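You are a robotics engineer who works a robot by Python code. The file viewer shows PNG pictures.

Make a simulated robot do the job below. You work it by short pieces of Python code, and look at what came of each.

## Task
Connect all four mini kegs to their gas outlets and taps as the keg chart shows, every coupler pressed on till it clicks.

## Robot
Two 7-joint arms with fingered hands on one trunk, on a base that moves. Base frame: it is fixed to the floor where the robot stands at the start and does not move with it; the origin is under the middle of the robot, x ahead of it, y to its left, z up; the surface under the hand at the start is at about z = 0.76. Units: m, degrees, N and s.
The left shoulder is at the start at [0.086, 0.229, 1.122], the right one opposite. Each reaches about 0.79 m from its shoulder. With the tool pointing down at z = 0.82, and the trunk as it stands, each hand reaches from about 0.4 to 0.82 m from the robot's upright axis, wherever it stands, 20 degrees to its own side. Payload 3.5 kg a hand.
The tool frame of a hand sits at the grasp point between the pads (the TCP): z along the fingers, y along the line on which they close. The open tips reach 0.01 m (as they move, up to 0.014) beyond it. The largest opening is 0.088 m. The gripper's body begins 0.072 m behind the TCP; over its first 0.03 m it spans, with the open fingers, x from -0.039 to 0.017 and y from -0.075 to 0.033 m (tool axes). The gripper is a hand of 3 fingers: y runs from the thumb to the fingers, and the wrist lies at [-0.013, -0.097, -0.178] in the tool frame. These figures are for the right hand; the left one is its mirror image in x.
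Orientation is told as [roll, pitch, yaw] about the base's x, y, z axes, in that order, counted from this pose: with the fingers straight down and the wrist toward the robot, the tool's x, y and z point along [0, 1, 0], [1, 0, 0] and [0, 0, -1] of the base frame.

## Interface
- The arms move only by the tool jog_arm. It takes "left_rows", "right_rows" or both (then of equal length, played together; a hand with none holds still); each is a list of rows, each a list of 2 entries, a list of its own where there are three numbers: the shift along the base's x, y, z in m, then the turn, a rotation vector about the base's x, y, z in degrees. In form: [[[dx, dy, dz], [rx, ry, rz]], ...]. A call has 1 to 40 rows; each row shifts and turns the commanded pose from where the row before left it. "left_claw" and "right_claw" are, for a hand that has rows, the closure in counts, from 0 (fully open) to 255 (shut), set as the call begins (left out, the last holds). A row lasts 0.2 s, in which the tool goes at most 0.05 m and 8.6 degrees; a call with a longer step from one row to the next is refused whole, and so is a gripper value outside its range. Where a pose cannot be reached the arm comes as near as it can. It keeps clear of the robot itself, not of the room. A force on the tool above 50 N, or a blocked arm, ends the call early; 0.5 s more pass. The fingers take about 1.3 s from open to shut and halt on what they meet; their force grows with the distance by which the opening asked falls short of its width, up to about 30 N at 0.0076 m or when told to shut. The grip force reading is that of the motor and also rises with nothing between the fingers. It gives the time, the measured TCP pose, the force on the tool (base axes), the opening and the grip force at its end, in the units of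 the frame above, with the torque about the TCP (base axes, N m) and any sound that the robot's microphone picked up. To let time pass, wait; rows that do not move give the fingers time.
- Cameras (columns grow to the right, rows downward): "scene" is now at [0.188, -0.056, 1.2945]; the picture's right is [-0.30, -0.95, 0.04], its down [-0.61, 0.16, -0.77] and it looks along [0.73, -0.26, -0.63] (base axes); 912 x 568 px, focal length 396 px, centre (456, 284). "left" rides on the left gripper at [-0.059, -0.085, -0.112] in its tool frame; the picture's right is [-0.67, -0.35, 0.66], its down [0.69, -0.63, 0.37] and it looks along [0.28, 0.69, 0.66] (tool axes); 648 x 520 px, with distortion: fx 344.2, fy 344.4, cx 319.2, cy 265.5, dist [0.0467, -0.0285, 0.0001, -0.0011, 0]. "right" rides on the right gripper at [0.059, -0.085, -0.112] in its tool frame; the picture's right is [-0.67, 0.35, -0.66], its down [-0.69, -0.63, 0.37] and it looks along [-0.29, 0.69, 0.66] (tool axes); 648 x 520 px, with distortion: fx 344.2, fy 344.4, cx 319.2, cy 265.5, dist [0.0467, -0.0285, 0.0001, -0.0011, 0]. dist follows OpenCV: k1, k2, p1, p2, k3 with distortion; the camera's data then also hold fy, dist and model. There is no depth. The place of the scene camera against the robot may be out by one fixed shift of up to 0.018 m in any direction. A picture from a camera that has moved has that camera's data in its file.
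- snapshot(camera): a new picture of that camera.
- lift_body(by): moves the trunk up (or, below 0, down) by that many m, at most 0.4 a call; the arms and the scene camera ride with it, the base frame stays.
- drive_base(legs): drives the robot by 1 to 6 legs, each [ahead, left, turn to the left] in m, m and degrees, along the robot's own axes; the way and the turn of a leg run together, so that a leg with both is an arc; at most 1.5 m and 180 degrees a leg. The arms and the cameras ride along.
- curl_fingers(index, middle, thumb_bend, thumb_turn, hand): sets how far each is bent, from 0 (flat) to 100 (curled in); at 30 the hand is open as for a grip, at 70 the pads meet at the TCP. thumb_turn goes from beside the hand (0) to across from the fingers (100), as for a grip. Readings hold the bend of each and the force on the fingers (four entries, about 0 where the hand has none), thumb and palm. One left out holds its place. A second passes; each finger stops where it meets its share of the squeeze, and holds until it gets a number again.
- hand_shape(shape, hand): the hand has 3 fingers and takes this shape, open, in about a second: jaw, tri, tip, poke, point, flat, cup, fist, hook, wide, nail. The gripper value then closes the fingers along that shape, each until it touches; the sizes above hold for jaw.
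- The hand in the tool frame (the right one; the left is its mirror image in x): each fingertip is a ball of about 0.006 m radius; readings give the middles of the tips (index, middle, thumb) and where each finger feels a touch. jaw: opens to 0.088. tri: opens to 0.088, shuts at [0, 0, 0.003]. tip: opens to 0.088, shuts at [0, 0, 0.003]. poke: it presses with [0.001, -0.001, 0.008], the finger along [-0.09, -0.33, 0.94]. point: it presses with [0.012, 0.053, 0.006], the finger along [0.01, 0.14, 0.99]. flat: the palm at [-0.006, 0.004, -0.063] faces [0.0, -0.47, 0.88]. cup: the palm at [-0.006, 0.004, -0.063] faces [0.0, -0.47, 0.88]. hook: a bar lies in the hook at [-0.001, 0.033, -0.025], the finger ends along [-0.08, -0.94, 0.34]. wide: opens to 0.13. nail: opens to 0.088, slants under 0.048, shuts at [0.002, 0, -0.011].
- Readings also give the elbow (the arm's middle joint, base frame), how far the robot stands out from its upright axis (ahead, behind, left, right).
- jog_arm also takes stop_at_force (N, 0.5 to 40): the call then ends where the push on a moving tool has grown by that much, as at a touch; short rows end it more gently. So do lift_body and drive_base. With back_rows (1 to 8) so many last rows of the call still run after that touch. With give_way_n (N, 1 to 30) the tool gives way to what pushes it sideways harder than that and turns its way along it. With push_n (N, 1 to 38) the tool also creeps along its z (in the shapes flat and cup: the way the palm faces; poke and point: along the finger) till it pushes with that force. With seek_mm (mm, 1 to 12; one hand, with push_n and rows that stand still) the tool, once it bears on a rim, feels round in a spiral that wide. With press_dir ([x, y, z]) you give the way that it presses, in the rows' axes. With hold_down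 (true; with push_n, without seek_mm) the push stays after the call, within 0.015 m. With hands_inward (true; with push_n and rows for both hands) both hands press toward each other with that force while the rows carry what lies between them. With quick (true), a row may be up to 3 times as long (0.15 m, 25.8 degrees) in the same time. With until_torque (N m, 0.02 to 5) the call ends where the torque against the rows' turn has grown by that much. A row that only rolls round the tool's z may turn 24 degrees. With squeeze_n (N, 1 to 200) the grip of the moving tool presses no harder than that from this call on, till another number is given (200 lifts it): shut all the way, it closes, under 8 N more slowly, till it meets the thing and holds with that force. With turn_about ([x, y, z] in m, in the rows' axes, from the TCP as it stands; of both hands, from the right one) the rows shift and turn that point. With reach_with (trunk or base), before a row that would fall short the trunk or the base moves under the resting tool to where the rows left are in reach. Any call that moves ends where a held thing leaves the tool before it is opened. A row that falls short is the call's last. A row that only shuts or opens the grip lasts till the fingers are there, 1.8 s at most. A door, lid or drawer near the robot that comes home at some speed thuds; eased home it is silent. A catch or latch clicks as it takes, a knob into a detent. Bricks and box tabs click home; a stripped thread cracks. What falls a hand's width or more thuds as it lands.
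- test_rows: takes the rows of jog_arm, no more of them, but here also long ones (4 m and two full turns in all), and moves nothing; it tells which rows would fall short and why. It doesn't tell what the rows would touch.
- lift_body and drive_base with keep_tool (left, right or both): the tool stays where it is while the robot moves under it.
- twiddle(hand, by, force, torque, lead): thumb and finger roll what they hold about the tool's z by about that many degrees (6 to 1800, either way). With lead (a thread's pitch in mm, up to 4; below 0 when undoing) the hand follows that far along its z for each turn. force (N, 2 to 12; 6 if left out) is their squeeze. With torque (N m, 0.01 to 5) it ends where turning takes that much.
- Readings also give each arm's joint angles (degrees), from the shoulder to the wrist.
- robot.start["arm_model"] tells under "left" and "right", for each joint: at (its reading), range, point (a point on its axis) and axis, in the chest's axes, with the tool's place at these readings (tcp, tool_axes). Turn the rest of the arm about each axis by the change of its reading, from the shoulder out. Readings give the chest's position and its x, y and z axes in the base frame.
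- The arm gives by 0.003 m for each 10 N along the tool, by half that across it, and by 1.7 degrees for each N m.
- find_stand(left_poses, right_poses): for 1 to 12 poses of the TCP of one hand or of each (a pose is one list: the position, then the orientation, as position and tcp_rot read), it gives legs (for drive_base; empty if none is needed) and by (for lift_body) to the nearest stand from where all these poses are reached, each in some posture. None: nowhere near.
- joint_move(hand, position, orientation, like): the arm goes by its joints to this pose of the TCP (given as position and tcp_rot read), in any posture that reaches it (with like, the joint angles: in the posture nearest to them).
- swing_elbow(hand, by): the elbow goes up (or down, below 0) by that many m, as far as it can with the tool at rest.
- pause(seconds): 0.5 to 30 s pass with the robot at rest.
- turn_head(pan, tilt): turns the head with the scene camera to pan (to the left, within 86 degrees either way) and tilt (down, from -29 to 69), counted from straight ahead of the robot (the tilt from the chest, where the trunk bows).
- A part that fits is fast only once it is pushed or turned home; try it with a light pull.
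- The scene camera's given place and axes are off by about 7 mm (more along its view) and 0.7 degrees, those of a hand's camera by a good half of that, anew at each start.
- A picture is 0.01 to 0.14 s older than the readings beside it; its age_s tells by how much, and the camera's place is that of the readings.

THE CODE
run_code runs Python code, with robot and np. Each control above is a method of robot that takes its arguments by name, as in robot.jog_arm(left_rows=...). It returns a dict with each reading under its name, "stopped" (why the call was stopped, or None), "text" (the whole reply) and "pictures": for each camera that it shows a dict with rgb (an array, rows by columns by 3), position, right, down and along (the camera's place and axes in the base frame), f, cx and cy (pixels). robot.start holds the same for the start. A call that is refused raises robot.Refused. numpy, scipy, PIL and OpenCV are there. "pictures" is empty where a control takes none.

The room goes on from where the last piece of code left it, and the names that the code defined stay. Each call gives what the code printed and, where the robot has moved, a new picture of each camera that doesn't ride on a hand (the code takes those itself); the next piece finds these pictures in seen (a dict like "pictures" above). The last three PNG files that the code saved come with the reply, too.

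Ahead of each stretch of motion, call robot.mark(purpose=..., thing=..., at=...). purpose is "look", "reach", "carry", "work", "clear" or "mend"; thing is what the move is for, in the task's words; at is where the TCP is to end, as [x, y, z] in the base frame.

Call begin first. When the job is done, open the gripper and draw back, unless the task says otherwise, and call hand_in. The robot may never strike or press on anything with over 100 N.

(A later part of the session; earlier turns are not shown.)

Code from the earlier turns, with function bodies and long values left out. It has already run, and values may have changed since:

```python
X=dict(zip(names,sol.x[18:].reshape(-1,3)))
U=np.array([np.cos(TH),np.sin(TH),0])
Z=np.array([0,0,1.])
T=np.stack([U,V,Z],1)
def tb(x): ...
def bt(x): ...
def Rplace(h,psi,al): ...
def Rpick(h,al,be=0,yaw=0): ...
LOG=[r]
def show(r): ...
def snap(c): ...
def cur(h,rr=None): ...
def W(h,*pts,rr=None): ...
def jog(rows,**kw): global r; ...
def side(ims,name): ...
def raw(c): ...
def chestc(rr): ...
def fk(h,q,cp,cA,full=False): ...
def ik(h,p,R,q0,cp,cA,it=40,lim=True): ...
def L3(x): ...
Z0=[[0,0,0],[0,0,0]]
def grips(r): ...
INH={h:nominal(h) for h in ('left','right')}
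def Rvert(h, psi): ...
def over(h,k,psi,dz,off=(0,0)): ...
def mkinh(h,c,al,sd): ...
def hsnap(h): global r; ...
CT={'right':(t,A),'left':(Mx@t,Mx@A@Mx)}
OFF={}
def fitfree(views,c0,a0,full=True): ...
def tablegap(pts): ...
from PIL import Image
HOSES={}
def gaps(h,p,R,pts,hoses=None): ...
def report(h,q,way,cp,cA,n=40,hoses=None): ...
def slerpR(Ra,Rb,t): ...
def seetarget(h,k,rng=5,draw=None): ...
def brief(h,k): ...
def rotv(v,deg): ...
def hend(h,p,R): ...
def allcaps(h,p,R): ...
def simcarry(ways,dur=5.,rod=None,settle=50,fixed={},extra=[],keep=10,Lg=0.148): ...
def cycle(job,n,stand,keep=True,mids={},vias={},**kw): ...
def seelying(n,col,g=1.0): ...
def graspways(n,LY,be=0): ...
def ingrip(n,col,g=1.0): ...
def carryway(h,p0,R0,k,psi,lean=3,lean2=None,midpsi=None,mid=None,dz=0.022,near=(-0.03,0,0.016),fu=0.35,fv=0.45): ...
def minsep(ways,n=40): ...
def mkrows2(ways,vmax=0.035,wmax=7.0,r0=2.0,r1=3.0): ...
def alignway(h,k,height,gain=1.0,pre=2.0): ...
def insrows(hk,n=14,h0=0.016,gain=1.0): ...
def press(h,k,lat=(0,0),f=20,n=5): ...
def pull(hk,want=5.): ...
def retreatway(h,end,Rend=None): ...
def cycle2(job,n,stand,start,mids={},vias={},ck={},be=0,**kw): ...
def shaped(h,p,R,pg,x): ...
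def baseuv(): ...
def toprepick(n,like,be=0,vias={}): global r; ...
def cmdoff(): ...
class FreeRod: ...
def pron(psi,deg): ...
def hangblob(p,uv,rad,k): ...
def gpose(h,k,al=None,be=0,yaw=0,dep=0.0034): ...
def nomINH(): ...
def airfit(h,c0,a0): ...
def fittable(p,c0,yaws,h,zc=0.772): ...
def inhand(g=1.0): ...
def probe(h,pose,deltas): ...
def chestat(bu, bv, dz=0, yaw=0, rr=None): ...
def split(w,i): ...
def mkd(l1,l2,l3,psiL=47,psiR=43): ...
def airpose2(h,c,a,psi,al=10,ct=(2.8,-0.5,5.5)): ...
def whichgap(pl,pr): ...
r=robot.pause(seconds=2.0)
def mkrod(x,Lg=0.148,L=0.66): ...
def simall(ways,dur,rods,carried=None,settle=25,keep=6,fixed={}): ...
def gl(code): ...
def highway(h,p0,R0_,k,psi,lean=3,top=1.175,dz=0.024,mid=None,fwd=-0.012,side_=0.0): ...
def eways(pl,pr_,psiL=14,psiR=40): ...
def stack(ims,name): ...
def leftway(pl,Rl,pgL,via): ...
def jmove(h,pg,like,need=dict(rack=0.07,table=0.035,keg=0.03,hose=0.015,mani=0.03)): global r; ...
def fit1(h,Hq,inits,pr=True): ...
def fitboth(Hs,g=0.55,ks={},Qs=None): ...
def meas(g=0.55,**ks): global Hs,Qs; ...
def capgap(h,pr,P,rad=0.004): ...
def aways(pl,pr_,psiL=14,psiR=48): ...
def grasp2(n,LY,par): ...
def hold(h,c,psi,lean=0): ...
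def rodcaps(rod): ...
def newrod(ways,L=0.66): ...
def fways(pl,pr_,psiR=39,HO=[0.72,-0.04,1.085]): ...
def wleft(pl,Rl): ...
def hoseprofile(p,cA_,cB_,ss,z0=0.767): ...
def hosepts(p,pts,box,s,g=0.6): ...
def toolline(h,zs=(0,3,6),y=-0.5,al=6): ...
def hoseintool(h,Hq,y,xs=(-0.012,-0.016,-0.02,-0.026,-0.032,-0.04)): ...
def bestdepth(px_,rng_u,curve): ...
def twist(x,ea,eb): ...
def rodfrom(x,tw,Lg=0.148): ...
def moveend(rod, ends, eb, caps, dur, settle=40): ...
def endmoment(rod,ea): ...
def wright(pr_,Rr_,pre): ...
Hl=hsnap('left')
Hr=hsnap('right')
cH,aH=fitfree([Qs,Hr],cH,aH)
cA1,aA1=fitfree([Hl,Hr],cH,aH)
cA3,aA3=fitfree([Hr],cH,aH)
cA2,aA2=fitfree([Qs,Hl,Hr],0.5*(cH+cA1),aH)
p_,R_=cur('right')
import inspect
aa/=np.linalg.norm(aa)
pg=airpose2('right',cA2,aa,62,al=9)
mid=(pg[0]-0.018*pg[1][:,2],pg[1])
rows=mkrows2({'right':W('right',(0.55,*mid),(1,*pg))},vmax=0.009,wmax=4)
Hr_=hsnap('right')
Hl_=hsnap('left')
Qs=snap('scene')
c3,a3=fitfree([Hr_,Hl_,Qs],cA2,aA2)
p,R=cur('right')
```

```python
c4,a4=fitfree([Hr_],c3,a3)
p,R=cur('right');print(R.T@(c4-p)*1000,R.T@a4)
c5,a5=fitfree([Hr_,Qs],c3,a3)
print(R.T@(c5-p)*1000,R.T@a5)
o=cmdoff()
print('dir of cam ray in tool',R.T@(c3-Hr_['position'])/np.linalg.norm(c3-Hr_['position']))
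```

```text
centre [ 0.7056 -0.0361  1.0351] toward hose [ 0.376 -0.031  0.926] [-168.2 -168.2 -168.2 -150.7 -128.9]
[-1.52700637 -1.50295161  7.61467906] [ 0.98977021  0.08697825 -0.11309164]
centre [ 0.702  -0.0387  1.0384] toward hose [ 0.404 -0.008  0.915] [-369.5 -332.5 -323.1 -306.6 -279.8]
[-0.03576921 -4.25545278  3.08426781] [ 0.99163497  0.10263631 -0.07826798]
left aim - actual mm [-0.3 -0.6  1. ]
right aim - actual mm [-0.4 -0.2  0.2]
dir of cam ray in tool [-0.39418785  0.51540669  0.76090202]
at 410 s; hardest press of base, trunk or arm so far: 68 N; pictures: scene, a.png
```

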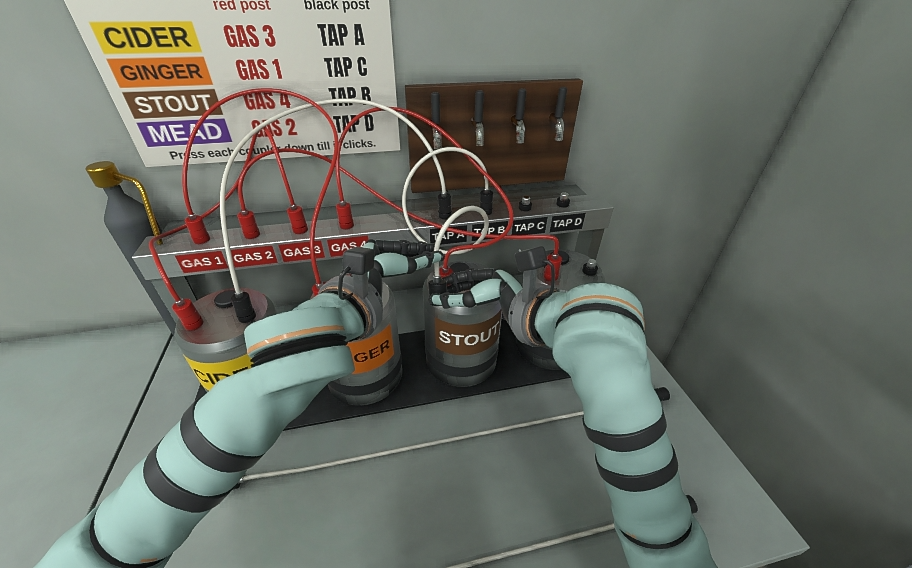

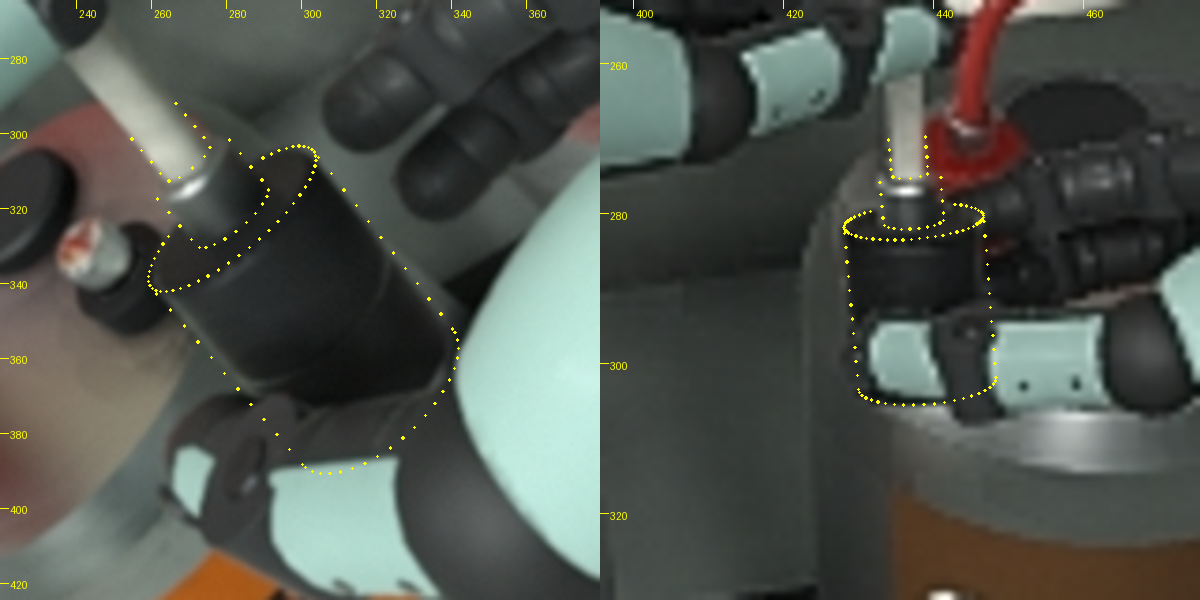

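```python
p,R=cur('right');d=R@np.array([1.3,-1.3,1.4])/1000
robot.mark(purpose='reach',thing='black coupler of the Stout tap line (keg end)',at=L3(p+d))
jog({'right_rows':[[L3(d),[0,0,0]]]+[Z0]*7},right_claw=255,squeeze_n=20);show(r);grips(r)
Hr_=hsnap('right');fitboth({'right':Hr_},0.55)
```

```text
t 411.9 stopped None
left uvz [ 0.7225 -0.0331  1.0862] rot [-82.0, 2.9, 2.3] F [ 0.5  0.9 -0.6] open 0.0 grip 10.4 elbow [0.438 0.337 0.956] q [53.4, 13.8, -34.7, 105.8, 20.0, -62.8, 139.4]
right uvz [ 0.7045 -0.0421  1.039 ] rot [74.6, 15.3, -46.5] F [-0.2 -1.2 -0.8] open 0.0142 grip 19.2 elbow [ 0.352 -0.198  0.89 ] q [31.7, 11.8, -0.6, 124.1, 51.5, -90.4, 117.1]
   right joints allow a turn about the tool's z of: [40.0, -60.0]
   trunk travel left (down, up): [-0.229, 0.226]
   robot x, y, heading: [0.1597, 0.0372, -17.5]
   stands out: [0.608, 0.257, 0.304, 0.352]
   chest position: [0.185, 0.0088, 1.1536]
   hardest press of base, trunk or arm so far: 68 N
   stops so far: 3
left open 0.0 ff [0.0, 0.0, 0.0, 0.0, 0.2, 0.1] tips [[-0.0033, 0.004, 0.0038], [0.0092, 0.0016, 0.0028], [0.0015, -0.0119, 0.004]] touch None
right open 0.0142 ff [13.5, 5.9, 0.0, 0.0, 18.6, 0.0] tips [[0.0054, 0.0139, 0.0042], [-0.0086, 0.0117, 0.0034], [0.0001, -0.0162, 0.0019]] touch [[0.007, 0.0106, 0.0044], [-0.0085, 0.009, 0.0023], [0.0003, -0.013, 0.0033]]
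right settled - reading mm [-0.2  2.4  1.2] deg 0.03
  right 123.5 (127.5) [-2.2 -1.8  4.7] alpha 5.5 side 5.3 tilt [22.2 -1. ] scale 1.000
  right 123.5 (127.5) [-2.2 -1.7  4.8] alpha 5.5 side 5.3 tilt [22.2 -1. ] scale 1.000
  right 123.5 (127.5) [-2.2 -1.8  4.7] alpha 5.5 side 5.4 tilt [22.3 -1. ] scale 1.000
at 412 s; hardest press of base, trunk or arm so far: 68 N; pictures: scene, a.png
```

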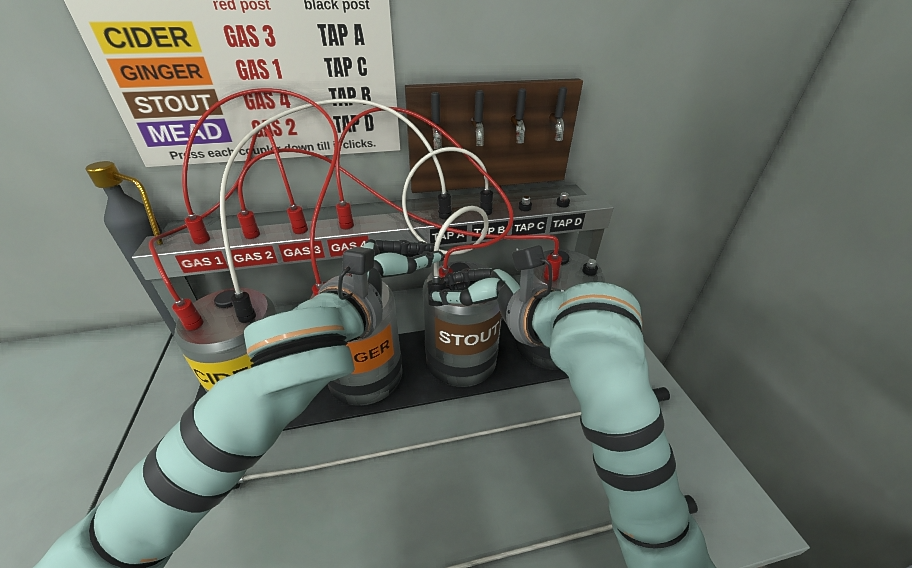

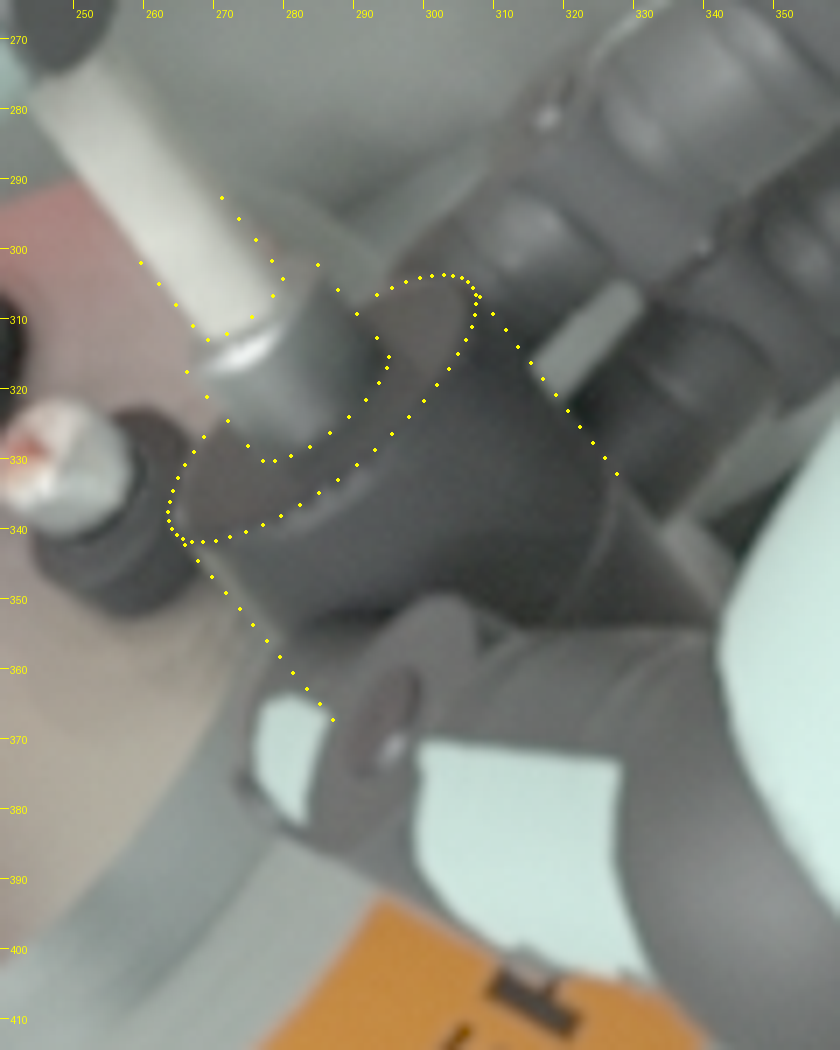

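```python
for x in LOG:
    if 'right_opening' in x and 0.008<x['right_opening']<0.02 and x['right_finger_force']>12 and x.get('right_touch') and x['t']>150:
        t=np.array(x['right_fingertips'])*1000;tc=np.array(x['right_touch'])*1000
        print(x['t'],x['right_opening'],x['right_finger forces'],np.round(t[:,1:].ravel(),1),np.round(tc[:,2],1), 'z %.3f'%x['right_position'][2])
```

```text
151.2 0.0149 [20.1, 6.1, 0.0, 0.1, 24.1, 0.0] [ 12.9   2.8  13.6   2.1 -15.1   2.8] [3.3 4.4 2. ] z 1.034
152.9 0.0142 [17.1, 5.1, 0.0, 0.0, 26.9, 0.1] [ 12.3   3.1  12.4   2.  -16.4   2.2] [3.2 3.6 3.7] z 1.036
154.2 0.0138 [16.2, 6.0, 0.0, 0.0, 24.8, 0.0] [ 12.3   3.1  13.    2.6 -16.3   2.4] [3.  3.9 2.3] z 1.039
Traceback (most recent call last):
  File "code270", line 3, in <module>
    t=np.array(x['right_fingertips'])*1000;tc=np.array(x['right_touch'])*1000
                                              ~~~~~~~~^^^^^^^^^^^^^^^^^^
ValueError: setting an array element with a sequence. The requested array has an inhomogeneous shape after 1 dimensions. The detected shape was (3,) + inhomogeneous part.
at 412 s; hardest press of base, trunk or arm so far: 68 N; pictures: none, as the robot has not moved
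```

```python
for x in LOG:
    if 'right_opening' in x and 0.008<x['right_opening']<0.02 and x['right_finger_force']>12 and x.get('right_touch') and x['t']>200:
        t=np.array(x['right_fingertips'])*1000;tc=[None if not a else round(a[2]*1000,1) for a in x['right_touch']]
        f=x['right_finger forces']
        print(x['t'],x['right_opening'],[f[0],f[1],f[4]],np.round(t[:,1:].ravel(),1),tc, 'z %.3f'%x['right_position'][2])
```

```text
213.8 0.0164 [13.6, 7.4, 20.4] [ 15.1   3.1  16.    2.9 -13.4   1.5] [4.1, 3.3, 2.8] z 0.928
220.8 0.0164 [13.1, 8.5, 21.1] [ 15.1   3.1  16.5   2.6 -12.9   1.7] [3.2, 3.3, 1.4] z 0.894
221.8 0.0154 [12.7, 7.5, 19.5] [ 15.1   3.1  15.7   2.7 -14.2   2.9] [3.7, 3.4, 1.3] z 0.894
223.7 0.016 [13.1, 7.7, 20.1] [ 15.1   3.1  15.3   3.  -13.4   1.4] [3.1, 3.3, 1.6] z 0.894
225.6 0.016 [13.1, 7.7, 20.1] [ 15.1   3.1  15.3   3.  -13.4   1.4] [3.8, 3.4, 2.0] z 0.894
227.3 0.016 [13.2, 7.7, 20.2] [ 15.1   3.1  15.3   3.  -13.4   1.4] [2.5, 2.9, 3.0] z 0.894
232.6 0.0159 [14.6, 5.3, 20.5] [ 14.2   1.5  15.7   3.3 -14.2   1.9] [2.0, 0.7, 1.7] z 1.069
234.2 0.0156 [13.2, 4.9, 19.5] [ 13.2   1.3  14.2   3.1 -14.2   1.9] [1.1, 1.5, 1.1] z 1.071
237.4 0.0167 [6.3, 3.5, 10.3] [ 13.4   2.4  15.4   3.4 -12.9   2.3] [0.9, 0.2, 1.1] z 1.010
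309.5 0.0142 [12.1, 6.2, 18.3] [ 12.3   4.1  13.    2.7 -16.8   2. ] [3.8, 4.4, 4.3] z 0.774
317.3 0.014 [12.7, 7.0, 19.4] [ 12.8   3.7  13.1   3.1 -16.5   1.6] [4.1, 3.9, 2.2] z 1.062
321.0 0.0141 [12.7, 6.0, 19.5] [ 11.9   3.5  13.1   3.1 -17.3   1.8] [2.5, 2.6, 2.1] z 1.043
322.9 0.0147 [15.0, 6.9, 19.4] [ 13.2   4.1  13.8   2.6 -16.5   1.4] [3.6, 4.1, 1.7] z 1.033
324.8 0.0139 [16.1, 7.5, 18.5] [ 13.1   3.2  13.2   4.3 -16.6   1.7] [3.2, 3.8, 2.7] z 1.032
326.1 0.0145 [12.7, 5.5, 21.1] [ 10.8   4.2  12.5   2.9 -16.6   2.7] [3.3, 3.1, 3.0] z 1.036
339.1 0.0156 [12.8, 6.8, 19.4] [ 13.9   3.5  13.3   2.5 -15.8   2.1] [3.5, 3.4, 3.1] z 0.774
340.8 0.0156 [12.7, 7.2, 19.7] [ 13.9   3.5  13.3   2.5 -15.8   2.1] [2.4, 4.4, 3.3] z 0.774
342.5 0.0153 [12.3, 7.8, 19.8] [ 12.9   3.1  13.3   2.5 -16.7   2.2] [2.5, 3.9, 4.3] z 0.774
343.2 0.0153 [12.2, 7.8, 19.9] [ 12.9   3.1  13.3   2.5 -16.7   2.2] [2.8, 4.4, 2.8] z 0.774
345.5 0.0152 [12.7, 7.2, 19.6] [ 12.9   3.1  13.3   2.5 -16.7   2.2] [3.2, 3.9, 3.0] z 0.774
352.5 0.0152 [13.1, 6.0, 18.9] [ 12.9   3.1  12.7   2.4 -15.3   1. ] [3.2, 4.3, 2.1] z 1.005
356.0 0.0147 [11.7, 7.2, 19.6] [ 12.6   3.8  13.4   2.7 -15.3   1. ] [3.5, 4.1, 1.7] z 0.993
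358.1 0.0153 [14.1, 8.3, 18.1] [ 15.7   4.   15.    3.2 -14.1   1.6] [2.6, 5.5, 1.8] z 0.980
360.1 0.0147 [14.3, 8.8, 16.9] [ 14.5   4.1  14.5   3.1 -13.5   2.2] [3.3, 4.1, 3.6] z 0.980
361.4 0.0143 [11.6, 7.1, 19.3] [ 12.8   3.   13.7   3.1 -15.3   2.5] [3.1, 3.3, 3.4] z 0.986
378.9 0.0149 [12.9, 7.1, 20.1] [ 13.9   2.9  12.5   2.4 -15.6   1.5] [3.7, 4.3, 2.6] z 0.775
382.6 0.016 [11.7, 6.7, 18.9] [ 14.3   2.7  13.8   3.6 -15.5   1.9] [2.1, 2.0, 1.2] z 0.773
386.2 0.0165 [11.7, 5.5, 17.8] [ 12.7   2.5  14.1   2.9 -15.6   1.8] [1.6, 1.6, 2.2] z 0.774
393.3 0.0134 [11.6, 8.9, 21.0] [  9.9   3.1  13.7   3.  -16.3   2.1] [1.4, 3.0, 1.9] z 1.061
397.1 0.013 [11.7, 8.3, 22.3] [  9.9   3.1  13.7   2.9 -16.3   2.1] [1.7, 1.7, 2.1] z 1.041
398.9 0.0129 [13.9, 9.1, 19.9] [ 10.2   4.2  13.6   3.7 -15.5   1.8] [3.3, 3.6, 1.9] z 1.032
400.6 0.0131 [10.8, 7.8, 22.7] [ 10.3   3.2  13.6   3.7 -16.2   2.1] [2.3, 2.3, 2.2] z 1.037
411.9 0.0142 [13.5, 5.9, 18.6] [ 13.9   4.2  11.7   3.4 -16.2   1.9] [4.4, 2.3, 3.3] z 1.039
at 412 s; hardest press of base, trunk or arm so far: 68 N; pictures: none, as the robot has not moved
```

```python
p,R=cur('left');f=R[:,2]
print(tb(f),tb(R[:,1]))
pe=p-0.045*f+0.004*Z
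robot.mark(purpose='clear',thing='Stout tap line (hose)',at=L3(pe))
d=pe-p
rows=[Z0]*2+[[L3(d*a),[0,0,0]] for a in (0.1,0.25,0.35,0.3)]
jog({'left_rows':rows},left_claw=165);show(r);grips(r)
Hr_=hsnap('right');fitboth({'right':Hr_},0.55)
Image.fromarray(Hr_['rgb']).save('b.png')
```

```text
[ 0.33207509 -0.93295582 -0.13899487] [ 0.93848921  0.34158214 -0.05059294]
t 414.3 stopped None
left uvz [0.7076 0.0085 1.0975] rot [-82.0, 2.9, 2.3] F [-0.9  0.3  0. ] open 0.0295 grip 0.1 elbow [0.431 0.368 0.953] q [50.0, 19.0, -31.4, 114.3, 26.1, -66.4, 138.1]
right uvz [ 0.7044 -0.0416  1.0391] rot [74.6, 15.3, -46.5] F [-0.1  0.1 -0.7] open 0.0138 grip 20.0 elbow [ 0.352 -0.198  0.89 ] q [31.7, 11.8, -0.6, 124.1, 51.5, -90.4, 117.0]
   left joints allow a turn about the tool's z of: [330.0, -50.0]
   trunk travel left (down, up): [-0.229, 0.226]
   robot x, y, heading: [0.1597, 0.0372, -17.5]
   stands out: [0.606, 0.257, 0.337, 0.352]
   chest position: [0.1853, 0.0094, 1.1533]
   hardest press of base, trunk or arm so far: 68 N
   stops so far: 3
left open 0.0295 ff [0.0, 0.0, 0.1, 0.0, 0.0, 0.0] tips [[-0.005, 0.0222, 0.0037], [0.0095, 0.0209, 0.0044], [0.0002, -0.0216, 0.0031]] touch None
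right open 0.0138 ff [13.5, 6.3, 0.0, 0.0, 19.7, 0.1] tips [[0.0092, 0.0125, 0.0042], [-0.0086, 0.0117, 0.0034], [-0.0008, -0.0169, 0.002]] touch [[0.0089, 0.0088, 0.0047], [-0.0092, 0.0094, 0.0026], [-0.0005, -0.013, 0.0033]]
right settled - reading mm [-0.2  2.4  1.2] deg 0.02
  right 132.7 (134.9) [-1.3 -1.9  4.6] alpha 5.7 side -0.1 tilt [17.7  1.4] scale 0.996
  right 132.6 (134.9) [-1.3 -1.9  4.6] alpha 5.7 side -0.1 tilt [17.6  1.4] scale 0.996
  right 125.2 (127.1) [-1.2 -1.7  4.9] alpha 8.8 side -2.9 tilt [13.9 -0.1] scale 0.996
at 414 s; hardest press of base, trunk or arm so far: 68 N; pictures: scene, a.png, b.png
```

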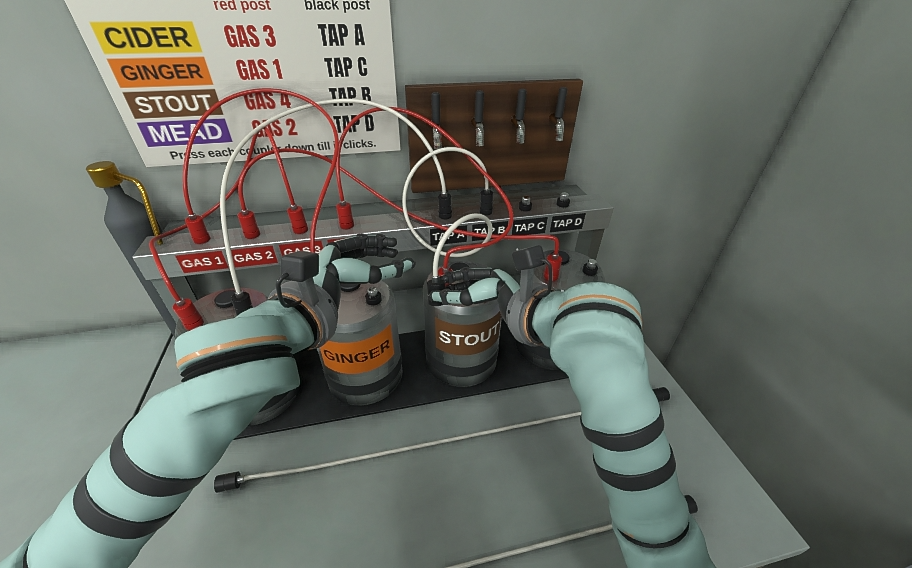

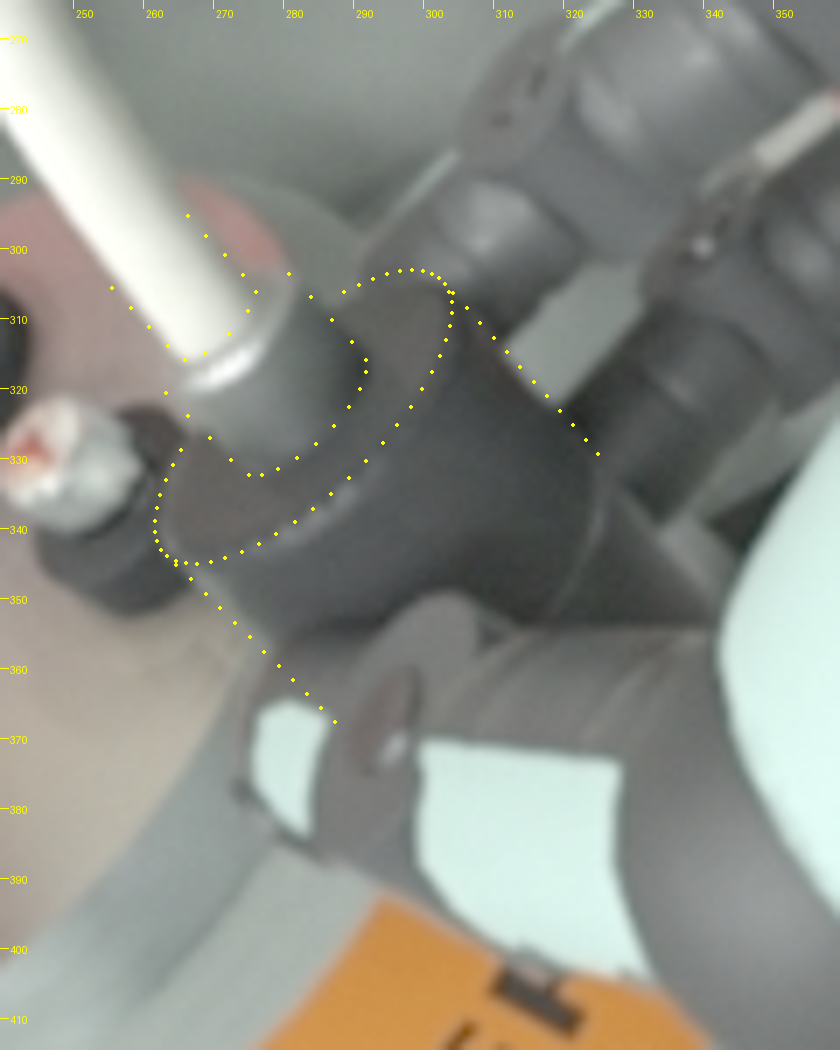

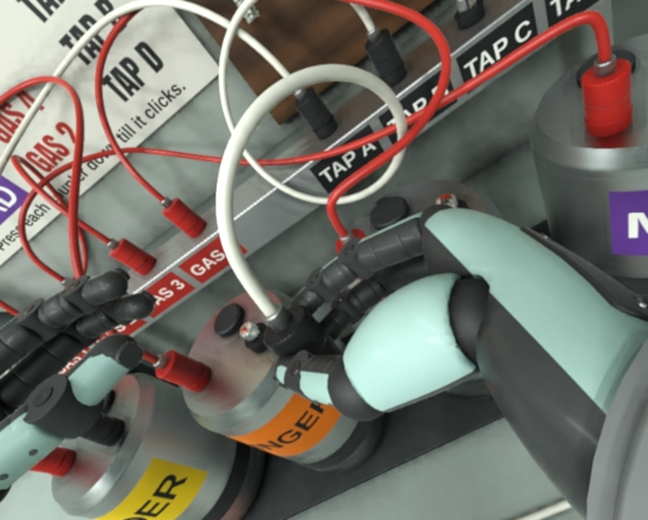

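```python
s=robot.snapshot(camera='right');print(s['text'][:1500]);print({k:v for k,v in s['pictures']['right'].items() if k!='rgb'})
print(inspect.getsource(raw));print(CT['right'])
print(LOG[-1]['right_position'],r['right_position'],r['right_tcp_rot'])
o=cmdoff()
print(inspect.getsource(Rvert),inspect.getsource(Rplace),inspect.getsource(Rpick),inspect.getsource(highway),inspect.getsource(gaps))
```

```text
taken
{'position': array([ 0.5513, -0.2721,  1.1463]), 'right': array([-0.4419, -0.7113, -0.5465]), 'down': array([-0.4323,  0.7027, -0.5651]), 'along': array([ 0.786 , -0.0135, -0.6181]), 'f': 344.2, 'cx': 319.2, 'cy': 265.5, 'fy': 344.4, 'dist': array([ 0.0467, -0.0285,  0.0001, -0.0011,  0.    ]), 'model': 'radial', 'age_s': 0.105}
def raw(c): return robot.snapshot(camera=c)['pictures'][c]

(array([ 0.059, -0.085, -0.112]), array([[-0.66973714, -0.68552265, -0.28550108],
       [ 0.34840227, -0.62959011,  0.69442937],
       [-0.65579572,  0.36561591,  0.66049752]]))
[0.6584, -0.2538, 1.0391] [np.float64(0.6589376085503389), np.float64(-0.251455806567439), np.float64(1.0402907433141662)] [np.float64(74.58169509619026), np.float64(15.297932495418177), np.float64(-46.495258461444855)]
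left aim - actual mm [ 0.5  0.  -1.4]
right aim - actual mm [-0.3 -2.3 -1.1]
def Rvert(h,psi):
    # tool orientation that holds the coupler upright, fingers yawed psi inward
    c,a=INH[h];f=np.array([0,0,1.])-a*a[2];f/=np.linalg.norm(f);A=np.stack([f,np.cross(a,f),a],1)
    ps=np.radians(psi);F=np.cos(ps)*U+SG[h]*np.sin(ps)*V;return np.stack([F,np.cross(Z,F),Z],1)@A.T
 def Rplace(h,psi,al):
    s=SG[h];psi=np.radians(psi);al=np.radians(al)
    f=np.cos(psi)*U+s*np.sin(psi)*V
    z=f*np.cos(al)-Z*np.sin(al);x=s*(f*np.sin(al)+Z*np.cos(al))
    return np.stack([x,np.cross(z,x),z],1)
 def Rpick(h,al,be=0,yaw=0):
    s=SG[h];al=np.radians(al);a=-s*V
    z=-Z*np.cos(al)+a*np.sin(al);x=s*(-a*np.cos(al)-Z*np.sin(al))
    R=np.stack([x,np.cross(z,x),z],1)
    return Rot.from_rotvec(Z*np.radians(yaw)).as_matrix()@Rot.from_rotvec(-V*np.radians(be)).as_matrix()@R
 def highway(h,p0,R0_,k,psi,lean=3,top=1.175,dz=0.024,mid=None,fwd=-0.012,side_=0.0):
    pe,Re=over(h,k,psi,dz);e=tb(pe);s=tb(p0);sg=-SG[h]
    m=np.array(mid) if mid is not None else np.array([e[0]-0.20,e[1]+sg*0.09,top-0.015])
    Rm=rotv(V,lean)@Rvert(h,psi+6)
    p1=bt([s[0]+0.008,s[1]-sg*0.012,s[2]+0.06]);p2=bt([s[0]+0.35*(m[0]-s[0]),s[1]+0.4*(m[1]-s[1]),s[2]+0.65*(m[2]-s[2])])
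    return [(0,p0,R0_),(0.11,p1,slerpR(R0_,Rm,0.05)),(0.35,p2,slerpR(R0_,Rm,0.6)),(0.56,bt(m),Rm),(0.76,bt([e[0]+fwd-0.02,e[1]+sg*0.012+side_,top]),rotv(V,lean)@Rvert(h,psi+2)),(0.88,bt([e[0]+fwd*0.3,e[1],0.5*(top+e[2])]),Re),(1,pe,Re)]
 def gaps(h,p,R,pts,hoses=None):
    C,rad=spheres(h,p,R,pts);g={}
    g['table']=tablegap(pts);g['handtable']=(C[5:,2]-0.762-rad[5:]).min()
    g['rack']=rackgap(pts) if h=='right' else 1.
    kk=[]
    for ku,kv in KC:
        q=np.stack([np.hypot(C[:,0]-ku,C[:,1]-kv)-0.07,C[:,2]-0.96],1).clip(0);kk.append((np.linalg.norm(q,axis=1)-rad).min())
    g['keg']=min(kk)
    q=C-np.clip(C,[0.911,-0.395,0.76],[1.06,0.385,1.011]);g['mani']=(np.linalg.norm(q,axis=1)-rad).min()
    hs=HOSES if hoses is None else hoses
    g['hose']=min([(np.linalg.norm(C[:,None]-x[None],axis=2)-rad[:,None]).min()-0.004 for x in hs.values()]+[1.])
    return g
at 414 s; hardest press of base, trunk or arm so far: 68 N; pictures: scene
```

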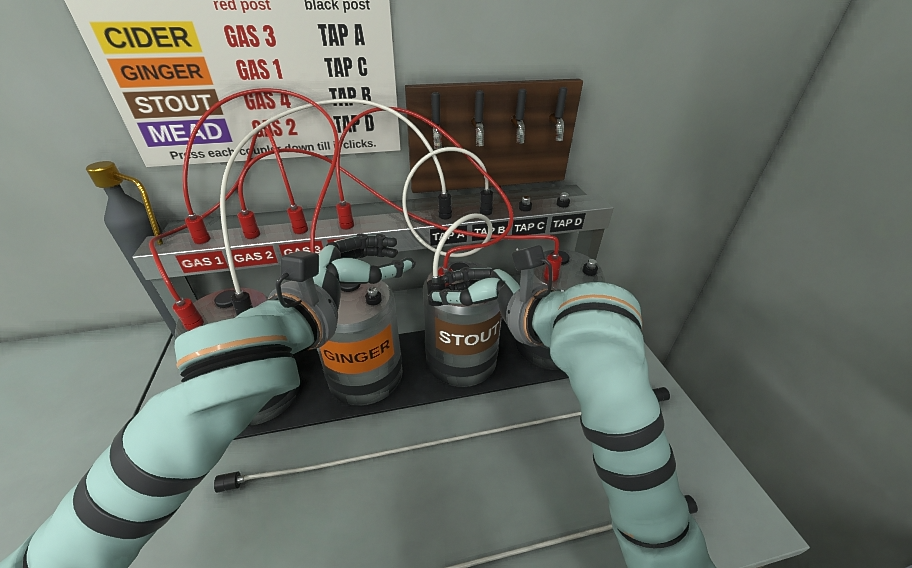

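```python
INH['right']=mkinh('right',[-1.3,-1.8,4.7],7,-1.3)
cp,cA=chestc(r)
pe,Re=over('right','SB',45,0.022);print(tb(pe))
wr=W('right',(0.5,bt([0.748,-0.112,1.03]),slerpR(cur('right')[1],Re,0.7)),(0.8,pe+T@np.array([-0.014,-0.002,0.008]),Re),(1,pe,Re))
qr=report('right',np.array(r['right_joint angles']),wr,cp,cA,hoses={k:v for k,v in HOSES.items() if k!='f'})
print(tb(X['L7']),tb(X['R7']))
g=gpose('left','L7',al=8,dep=0.0027)
preL=(g[0]+0.075*Z-0.014*g[1][:,2]*[1,1,0]/np.linalg.norm(g[1][:2,2]),g[1])
Rl=cur('left')[1]
wl=W('left',(0.3,bt([0.655,0.14,1.075]),slerpR(Rl,g[1],0.12)),(0.65,bt([0.635,0.26,0.96]),slerpR(Rl,g[1],0.65)),(1,*preL))
ql=report('left',np.array(r['left_joint angles']),wl,cp,cA)
minsep({'left':wl,'right':wr})
ql2=report('left',ql,[(0,*preL),(1,*g)],cp,cA,n=8)
print([ (x['t'],x['left_joint angles']) for x in LOG if 'left_position' in x and x['left_position'][2]<0.78][-12:])
```

```text
[ 0.80026523 -0.13867354  1.0044708 ]
right end q [ 29.  12.   5. 105.  26. -48.  98.] err 0.000 limit margin [ 93.  35. 142.  20. 113.  73.  55.] {'table': '0.027@1.00', 'handtable': '0.205@1.00', 'rack': '0.167@0.67', 'keg': '0.026@1.00', 'mani': '0.087@1.00', 'hose': '0.022@0.51'}
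[0.6621577  0.28229184 0.77199022] [ 0.66452522 -0.41943679  0.77197029]
left end q [ 50.  53. -53. 115.  58. -99.  95.] err 0.000 limit margin [102.  42.  94.  10.  96.  65.  34.] {'table': '0.091@0.00', 'handtable': '0.076@1.00', 'rack': '1.000@0.00', 'keg': '0.044@1.00', 'mani': '0.186@0.00', 'hose': '0.045@0.00'}
hand-hand gap 0.042 TCP span start 0.075 max 0.454
left end q [ 45.  51. -57. 107.  45. -86.  90.] err 0.000 limit margin [111.  74.  90.  29. 106.  65.  77.] {'table': '0.125@1.00', 'handtable': '0.001@1.00', 'rack': '1.000@0.00', 'keg': '0.044@0.86', 'mani': '0.203@0.43', 'hose': '0.130@0.00'}
[(339.1, [32.9, 45.8, -35.8, 97.6, 37.1, -79.5, 63.4]), (340.8, [33.2, 45.7, -35.8, 96.8, 37.0, -78.8, 63.0]), (342.5, [33.2, 45.8, -35.8, 96.8, 37.0, -78.8, 62.9]), (343.2, [33.6, 45.6, -35.8, 96.5, 37.3, -78.9, 62.7]), (345.5, [33.5, 45.7, -35.7, 96.5, 37.3, -78.8, 62.7]), (374.3, [20.4, 39.0, -25.6, 110.9, 37.0, -92.8, 63.1]), (376.6, [20.8, 39.7, -26.4, 110.9, 37.2, -92.6, 64.0]), (378.9, [20.8, 39.7, -26.4, 110.9, 37.2, -92.7, 64.0]), (380.6, [20.8, 39.7, -26.4, 110.9, 37.2, -92.6, 64.0]), (382.6, [20.8, 39.7, -26.4, 110.9, 37.2, -92.6, 64.0]), (384.2, [20.8, 39.7, -26.4, 110.9, 37.2, -92.6, 64.0]), (386.2, [20.8, 39.8, -26.4, 110.9, 37.2, -92.6, 64.0])]
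at 414 s; hardest press of base, trunk or arm so far: 68 N; pictures: none, as the robot has not moved
```

```python
for psi in (30,40,45,55,62):
    pe,Re=over('right','SB',psi,0.022)
    wr=W('right',(0.4,bt([0.748,-0.112,1.03]),slerpR(cur('right')[1],Re,0.7)),(0.65,pe+T@np.array([-0.014,-0.002,0.008]),Re),(0.8,pe,Re),(1,pe-0.022*Z,Re))
    print(psi,end=' ');qr=report('right',np.array(r['right_joint angles']),wr,cp,cA,hoses={k:v for k,v in HOSES.items() if k!='f'})
    q,e,pts=ik('right',pe-0.022*Z,Re,qr,cp,cA);print('    elbow',np.round(tb(pts[3]),3))
for x in LOG:
    if 'right_position' in x and 0.97<x['right_position'][2]<0.99 and tb(x['right_position'])[0]>0.78:
        c_,A_=chestc(x);pts=fk('right',np.array(x['right_joint angles']),c_,A_,True)[2]
        print(x['t'],np.round(tb(x['right_position']),3),x['right_joint angles'],np.round(tb(x['right_elbow']),3),'gap %.3f'%tablegap(pts))
```

```text
30 right end q [ 27.   4.   1. 105.  -7. -48. 120.] err 0.000 limit margin [ 93.  27. 146.  19. 113.  73.  52.] {'table': '0.024@0.79', 'handtable': '0.183@1.00', 'rack': '0.180@0.03', 'keg': '0.004@1.00', 'mani': '0.092@0.82', 'hose': '0.024@0.44'}
    elbow [ 0.341 -0.178  0.867]
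40 right end q [ 27.   9.   3. 104.  13. -44. 104.] err 0.000 limit margin [ 93.  32. 143.  20. 113.  73.  55.] {'table': '0.025@0.79', 'handtable': '0.183@1.00', 'rack': '0.175@0.21', 'keg': '0.004@1.00', 'mani': '0.089@0.82', 'hose': '0.023@0.44'}
    elbow [ 0.344 -0.205  0.869]
45 right end q [ 27.  12.   4. 102.  25. -43.  96.] err 0.000 limit margin [ 93.  35. 142.  20. 113.  73.  55.] {'table': '0.027@0.82', 'handtable': '0.183@1.00', 'rack': '0.167@0.54', 'keg': '0.004@1.00', 'mani': '0.087@0.82', 'hose': '0.022@0.41'}
    elbow [ 0.346 -0.22   0.873]
55 right end q [ 29.  17.   5.  98.  48. -42.  80.] err 0.000 limit margin [ 94.  35. 140.  20. 113.  73.  55.] {'table': '0.027@0.00', 'handtable': '0.183@1.00', 'rack': '0.143@0.59', 'keg': '0.004@1.00', 'mani': '0.085@0.82', 'hose': '0.021@0.41'}
    elbow [ 0.355 -0.247  0.883]
62 right end q [ 31.  20.   7.  94.  65. -45.  67.] err 0.000 limit margin [ 94.  35. 139.  20.  99.  73.  55.] {'table': '0.027@0.00', 'handtable': '0.183@1.00', 'rack': '0.131@0.62', 'keg': '0.004@1.00', 'mani': '0.081@0.90', 'hose': '0.018@0.77'}
    elbow [ 0.364 -0.257  0.891]
53.8 [ 0.795 -0.25   0.986] [56.6, 10.5, 42.4, 103.4, 44.3, -109.8, 75.4] [ 0.456 -0.135  0.895] gap 0.024
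55.1 [ 0.796 -0.25   0.981] [55.5, 10.3, 42.1, 103.1, 43.8, -107.5, 74.4] [ 0.452 -0.133  0.89 ] gap 0.021
56.1 [ 0.795 -0.252  0.982] [55.9, 10.4, 42.3, 103.4, 44.0, -108.7, 74.9] [ 0.453 -0.134  0.892] gap 0.022
57.5 [ 0.798 -0.251  0.984] [56.4, 10.3, 42.2, 103.4, 43.8, -109.5, 75.4] [ 0.454 -0.133  0.894] gap 0.023
59.2 [ 0.797 -0.252  0.984] [56.4, 10.3, 42.3, 103.7, 44.0, -109.8, 75.6] [ 0.454 -0.133  0.894] gap 0.023
358.1 [0.797 0.113 0.98 ] [46.9, 5.4, -32.6, 88.3, -8.8, -62.9, 143.1] [ 0.411 -0.137  0.926] gap 0.059
360.1 [0.797 0.113 0.98 ] [47.0, 5.4, -32.5, 88.0, -8.8, -62.8, 143.1] [ 0.407 -0.135  0.928] gap 0.059
361.4 [0.798 0.114 0.986] [47.4, 5.0, -31.6, 89.5, -6.6, -65.1, 141.6] [ 0.408 -0.135  0.93 ] gap 0.058
362.7 [0.799 0.115 0.985] [47.2, 5.0, -31.8, 89.4, -7.3, -64.5, 141.8] [ 0.408 -0.136  0.927] gap 0.058
363.8 [0.798 0.112 0.984] [47.2, 5.0, -31.9, 89.1, -7.4, -64.3, 141.9] [ 0.408 -0.135  0.927] gap 0.058
at 414 s; hardest press of base, trunk or arm so far: 68 N; pictures: none, as the robot has not moved
```

```python
pe,Re=over('right','SB',50,0.023)
wr=W('right',(0.45,bt([0.748,-0.112,1.03]),slerpR(cur('right')[1],Re,0.7)),(0.78,pe+T@np.array([-0.014,-0.002,0.008]),Re),(1,pe,Re))
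rows=mkrows2({'left':wl,'right':wr},vmax=0.03,wmax=7)
print(len(rows['left_rows']));t=robot.test_rows(**rows);print(t['text'][:400])
robot.mark(purpose='carry',thing='black coupler of the Stout tap line to the black post of the Stout keg',at=L3(pe))
jog(rows,left_claw=160);show(r);grips(r)
meas(g=0.55,right='SB');d=seetarget('right','SB',draw='c.png')
```

```text
20
every row is in reach
left fingertips at the last pose, as now bent (base frame): [[0.732, 0.041, 0.843], [0.735, 0.054, 0.845], [0.691, 0.058, 0.845]]
right fingertips at the last pose, as now bent (base frame): [[0.731, -0.385, 1.012], [0.728, -0.387, 0.995], [0.713, -0.362, 1.004]]
t 419.2 stopped None
left uvz [0.662  0.2662 0.8468] rot [8.2, 0.1, -17.7] F [-0.3 -0.1  0.8] open 0.0304 grip 0.1 elbow [0.405 0.515 1.036] q [51.8, 53.9, -55.0, 115.0, 58.4, -98.3, 95.7]
right uvz [ 0.8005 -0.1425  1.0045] rot [82.6, 1.4, -58.1] F [-0.4  0.1 -0.6] open 0.0148 grip 19.6 elbow [ 0.346 -0.213  0.886] q [29.9, 13.0, 7.3, 103.0, 37.0, -48.3, 88.6]
   left joints allow a turn about the tool's z of: [300.0, -50.0]
   right joints allow a turn about the tool's z of: [90.0, -140.0]
   trunk travel left (down, up): [-0.229, 0.226]
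   robot x, y, heading: [0.1597, 0.0372, -17.5]
   stands out: [0.682, 0.257, 0.487, 0.36]
   chest position: [0.1856, 0.0096, 1.1531]
   hardest press of base, trunk or arm so far: 68 N
   stops so far: 3
left open 0.0304 ff [0.0, 0.0, 0.1, 0.1, 0.0, 0.0] tips [[-0.0046, 0.0231, 0.0042], [0.0092, 0.0222, 0.0037], [0.0002, -0.0226, 0.0026]] touch None
right open 0.0148 ff [12.8, 5.2, 0.0, 0.0, 18.4, 0.0] tips [[0.0073, 0.0114, 0.0032], [-0.0086, 0.0117, 0.0034], [0.001, -0.0176, 0.002]] touch [[0.0072, 0.0089, 0.0043], [-0.0089, 0.0088, 0.0045], [0.0005, -0.0134, 0.0026]]
right settled - reading mm [-0.2  1.7  0.8] deg 0.29
  right 138.7 (140.3) [-1.9 -2.3  5.4] alpha 10.6 side 0.7 tilt [-0.6 -3.8] scale 0.994
  right 138.6 (140.2) [-1.9 -2.3  5.3] alpha 10.5 side 0.7 tilt [-0.6 -3.7] scale 0.994
  right 138.4 (139.9) [-2.  -2.2  5.4] alpha 10.6 side 0.7 tilt [-0.7 -3.8] scale 0.996
right SB mouth - collar top, mm [-0.2 -0.3 22.2]
SB seen off by du,dv mm [-0.4  1.1] px (np.float64(-1.5), np.float64(2.0)) pts 23 score 30
at 419 s; hardest press of base, trunk or arm so far: 68 N; pictures: scene, a.png, b.png, c.png
```

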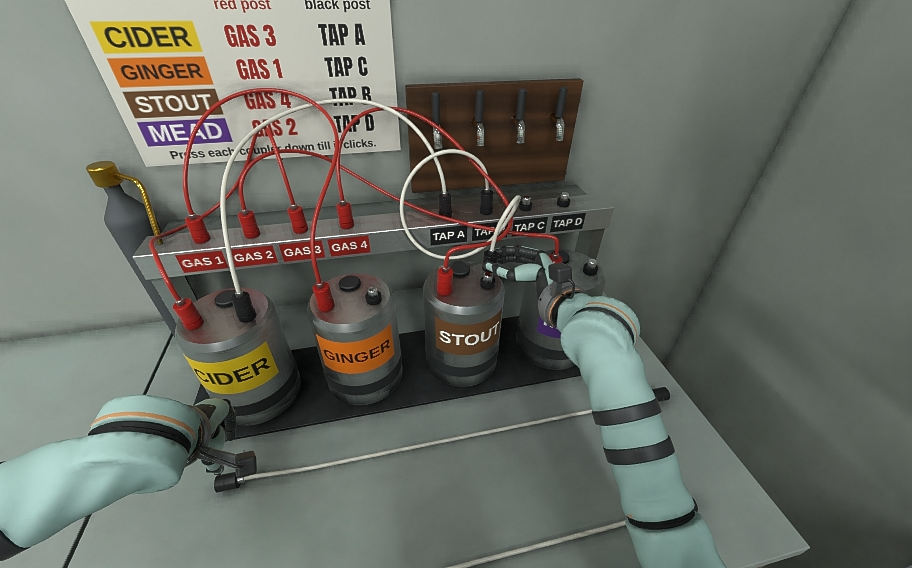

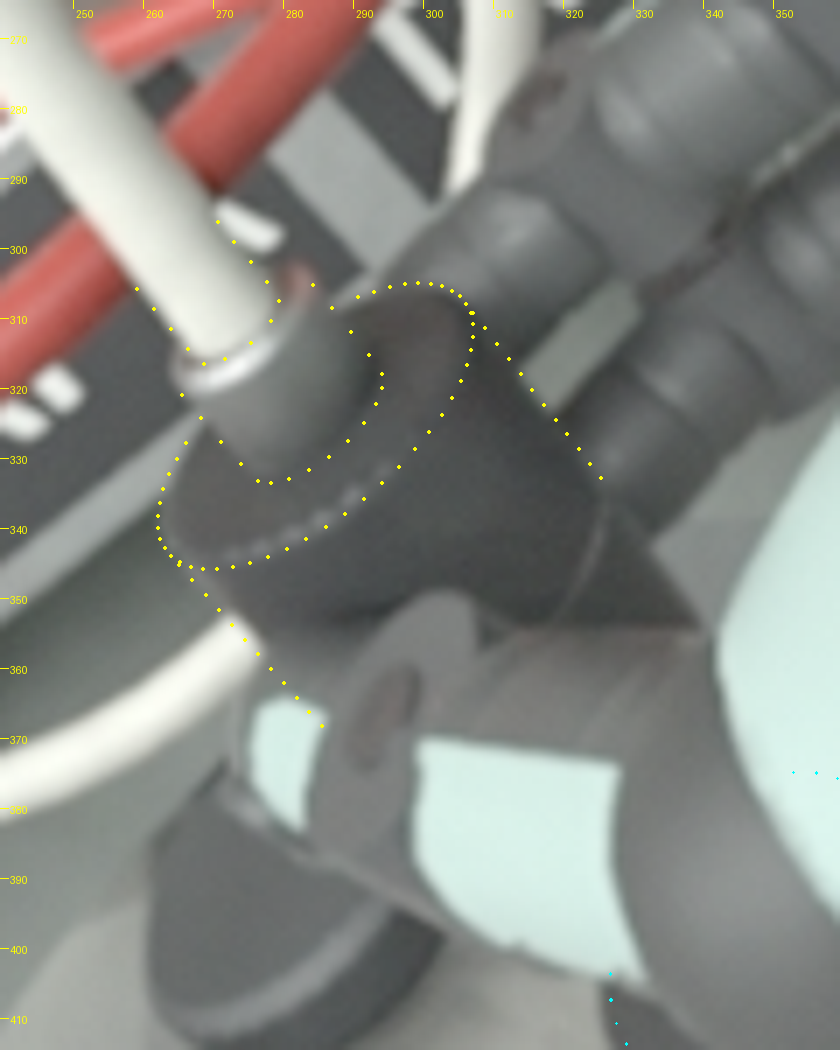

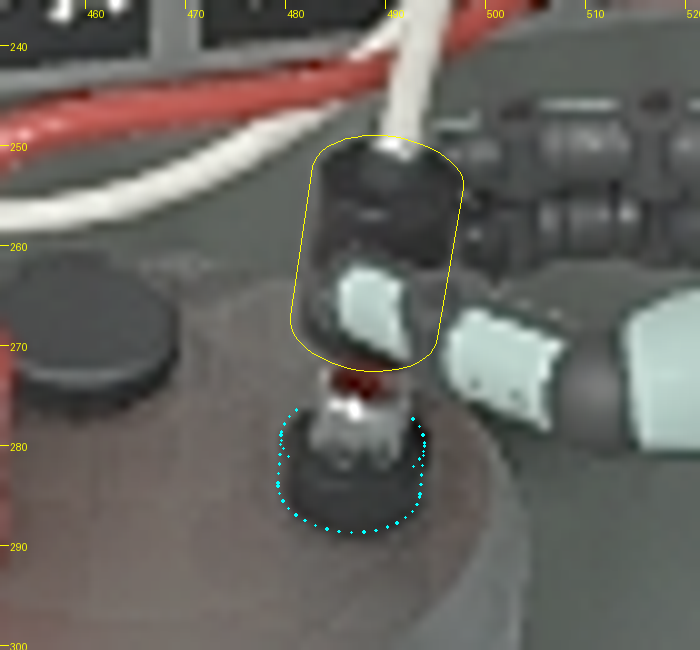

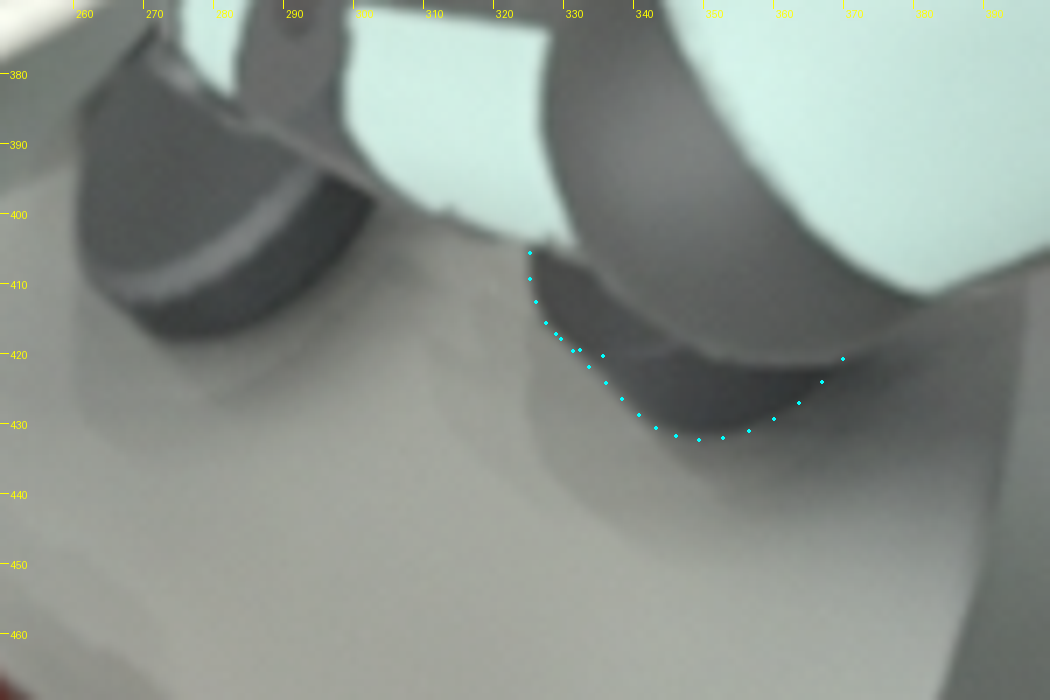

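```python
OFF['SB']=d+[-0.0003,0]
robot.mark(purpose='work',thing='black coupler onto the black post of the Stout keg',at=L3(over('right','SB',50,0.0)[0]))
jog(insrows({'right':'SB'},n=11,gain=0.7,h0=0.017),stop_at_force=6);brief('right','SB');grips(r)
meas(g=0.55,right='SB')
```

```text
right SB mouth - collar top, mm [-0.8 -1.1 12.5]
   stopped stopped in row 11 (right hand): the force on the tool changed by as much as was asked; the commanded pose now lies on the row's line, as far along as the tool got F [-0.4 -0.1 -0.2] open 0.0149 [] touch [[0.003, 0.0098, 0.0035], [-0.0079, 0.0085, 0.0028], [-0.0013, -0.0134, 0.0028]]
left open 0.0304 ff [0.0, 0.1, 0.1, 0.1, 0.0, 0.0] tips [[-0.0046, 0.0231, 0.0042], [0.0092, 0.0222, 0.0037], [0.0002, -0.0226, 0.0026]] touch None
right open 0.0149 ff [12.5, 6.8, 0.1, 0.0, 19.1, 0.0] tips [[0.0019, 0.0135, 0.0037], [-0.0086, 0.0117, 0.0034], [-0.0009, -0.0163, 0.0018]] touch [[0.003, 0.0098, 0.0035], [-0.0079, 0.0085, 0.0028], [-0.0013, -0.0134, 0.0028]]
right settled - reading mm [-0.7  1.  -0.1] deg 0.16
  right 131.7 (133.3) [-4.1 -2.1  5.1] alpha 8.4 side 1.9 tilt [0.7 0.5] scale 0.992
  right 131.1 (133.1) [-4.2 -2.2  5. ] alpha 7.8 side 2.3 tilt [1.4 0.7] scale 0.994
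  right 130.8 (133.1) [-4.4 -2.   5.3] alpha 7.8 side 2.3 tilt [1.4 0.7] scale 0.996
right SB mouth - collar top, mm [-2.2 -1.  10.3]
at 422 s; hardest press of base, trunk or arm so far: 68 N; pictures: scene, a.png, b.png
```

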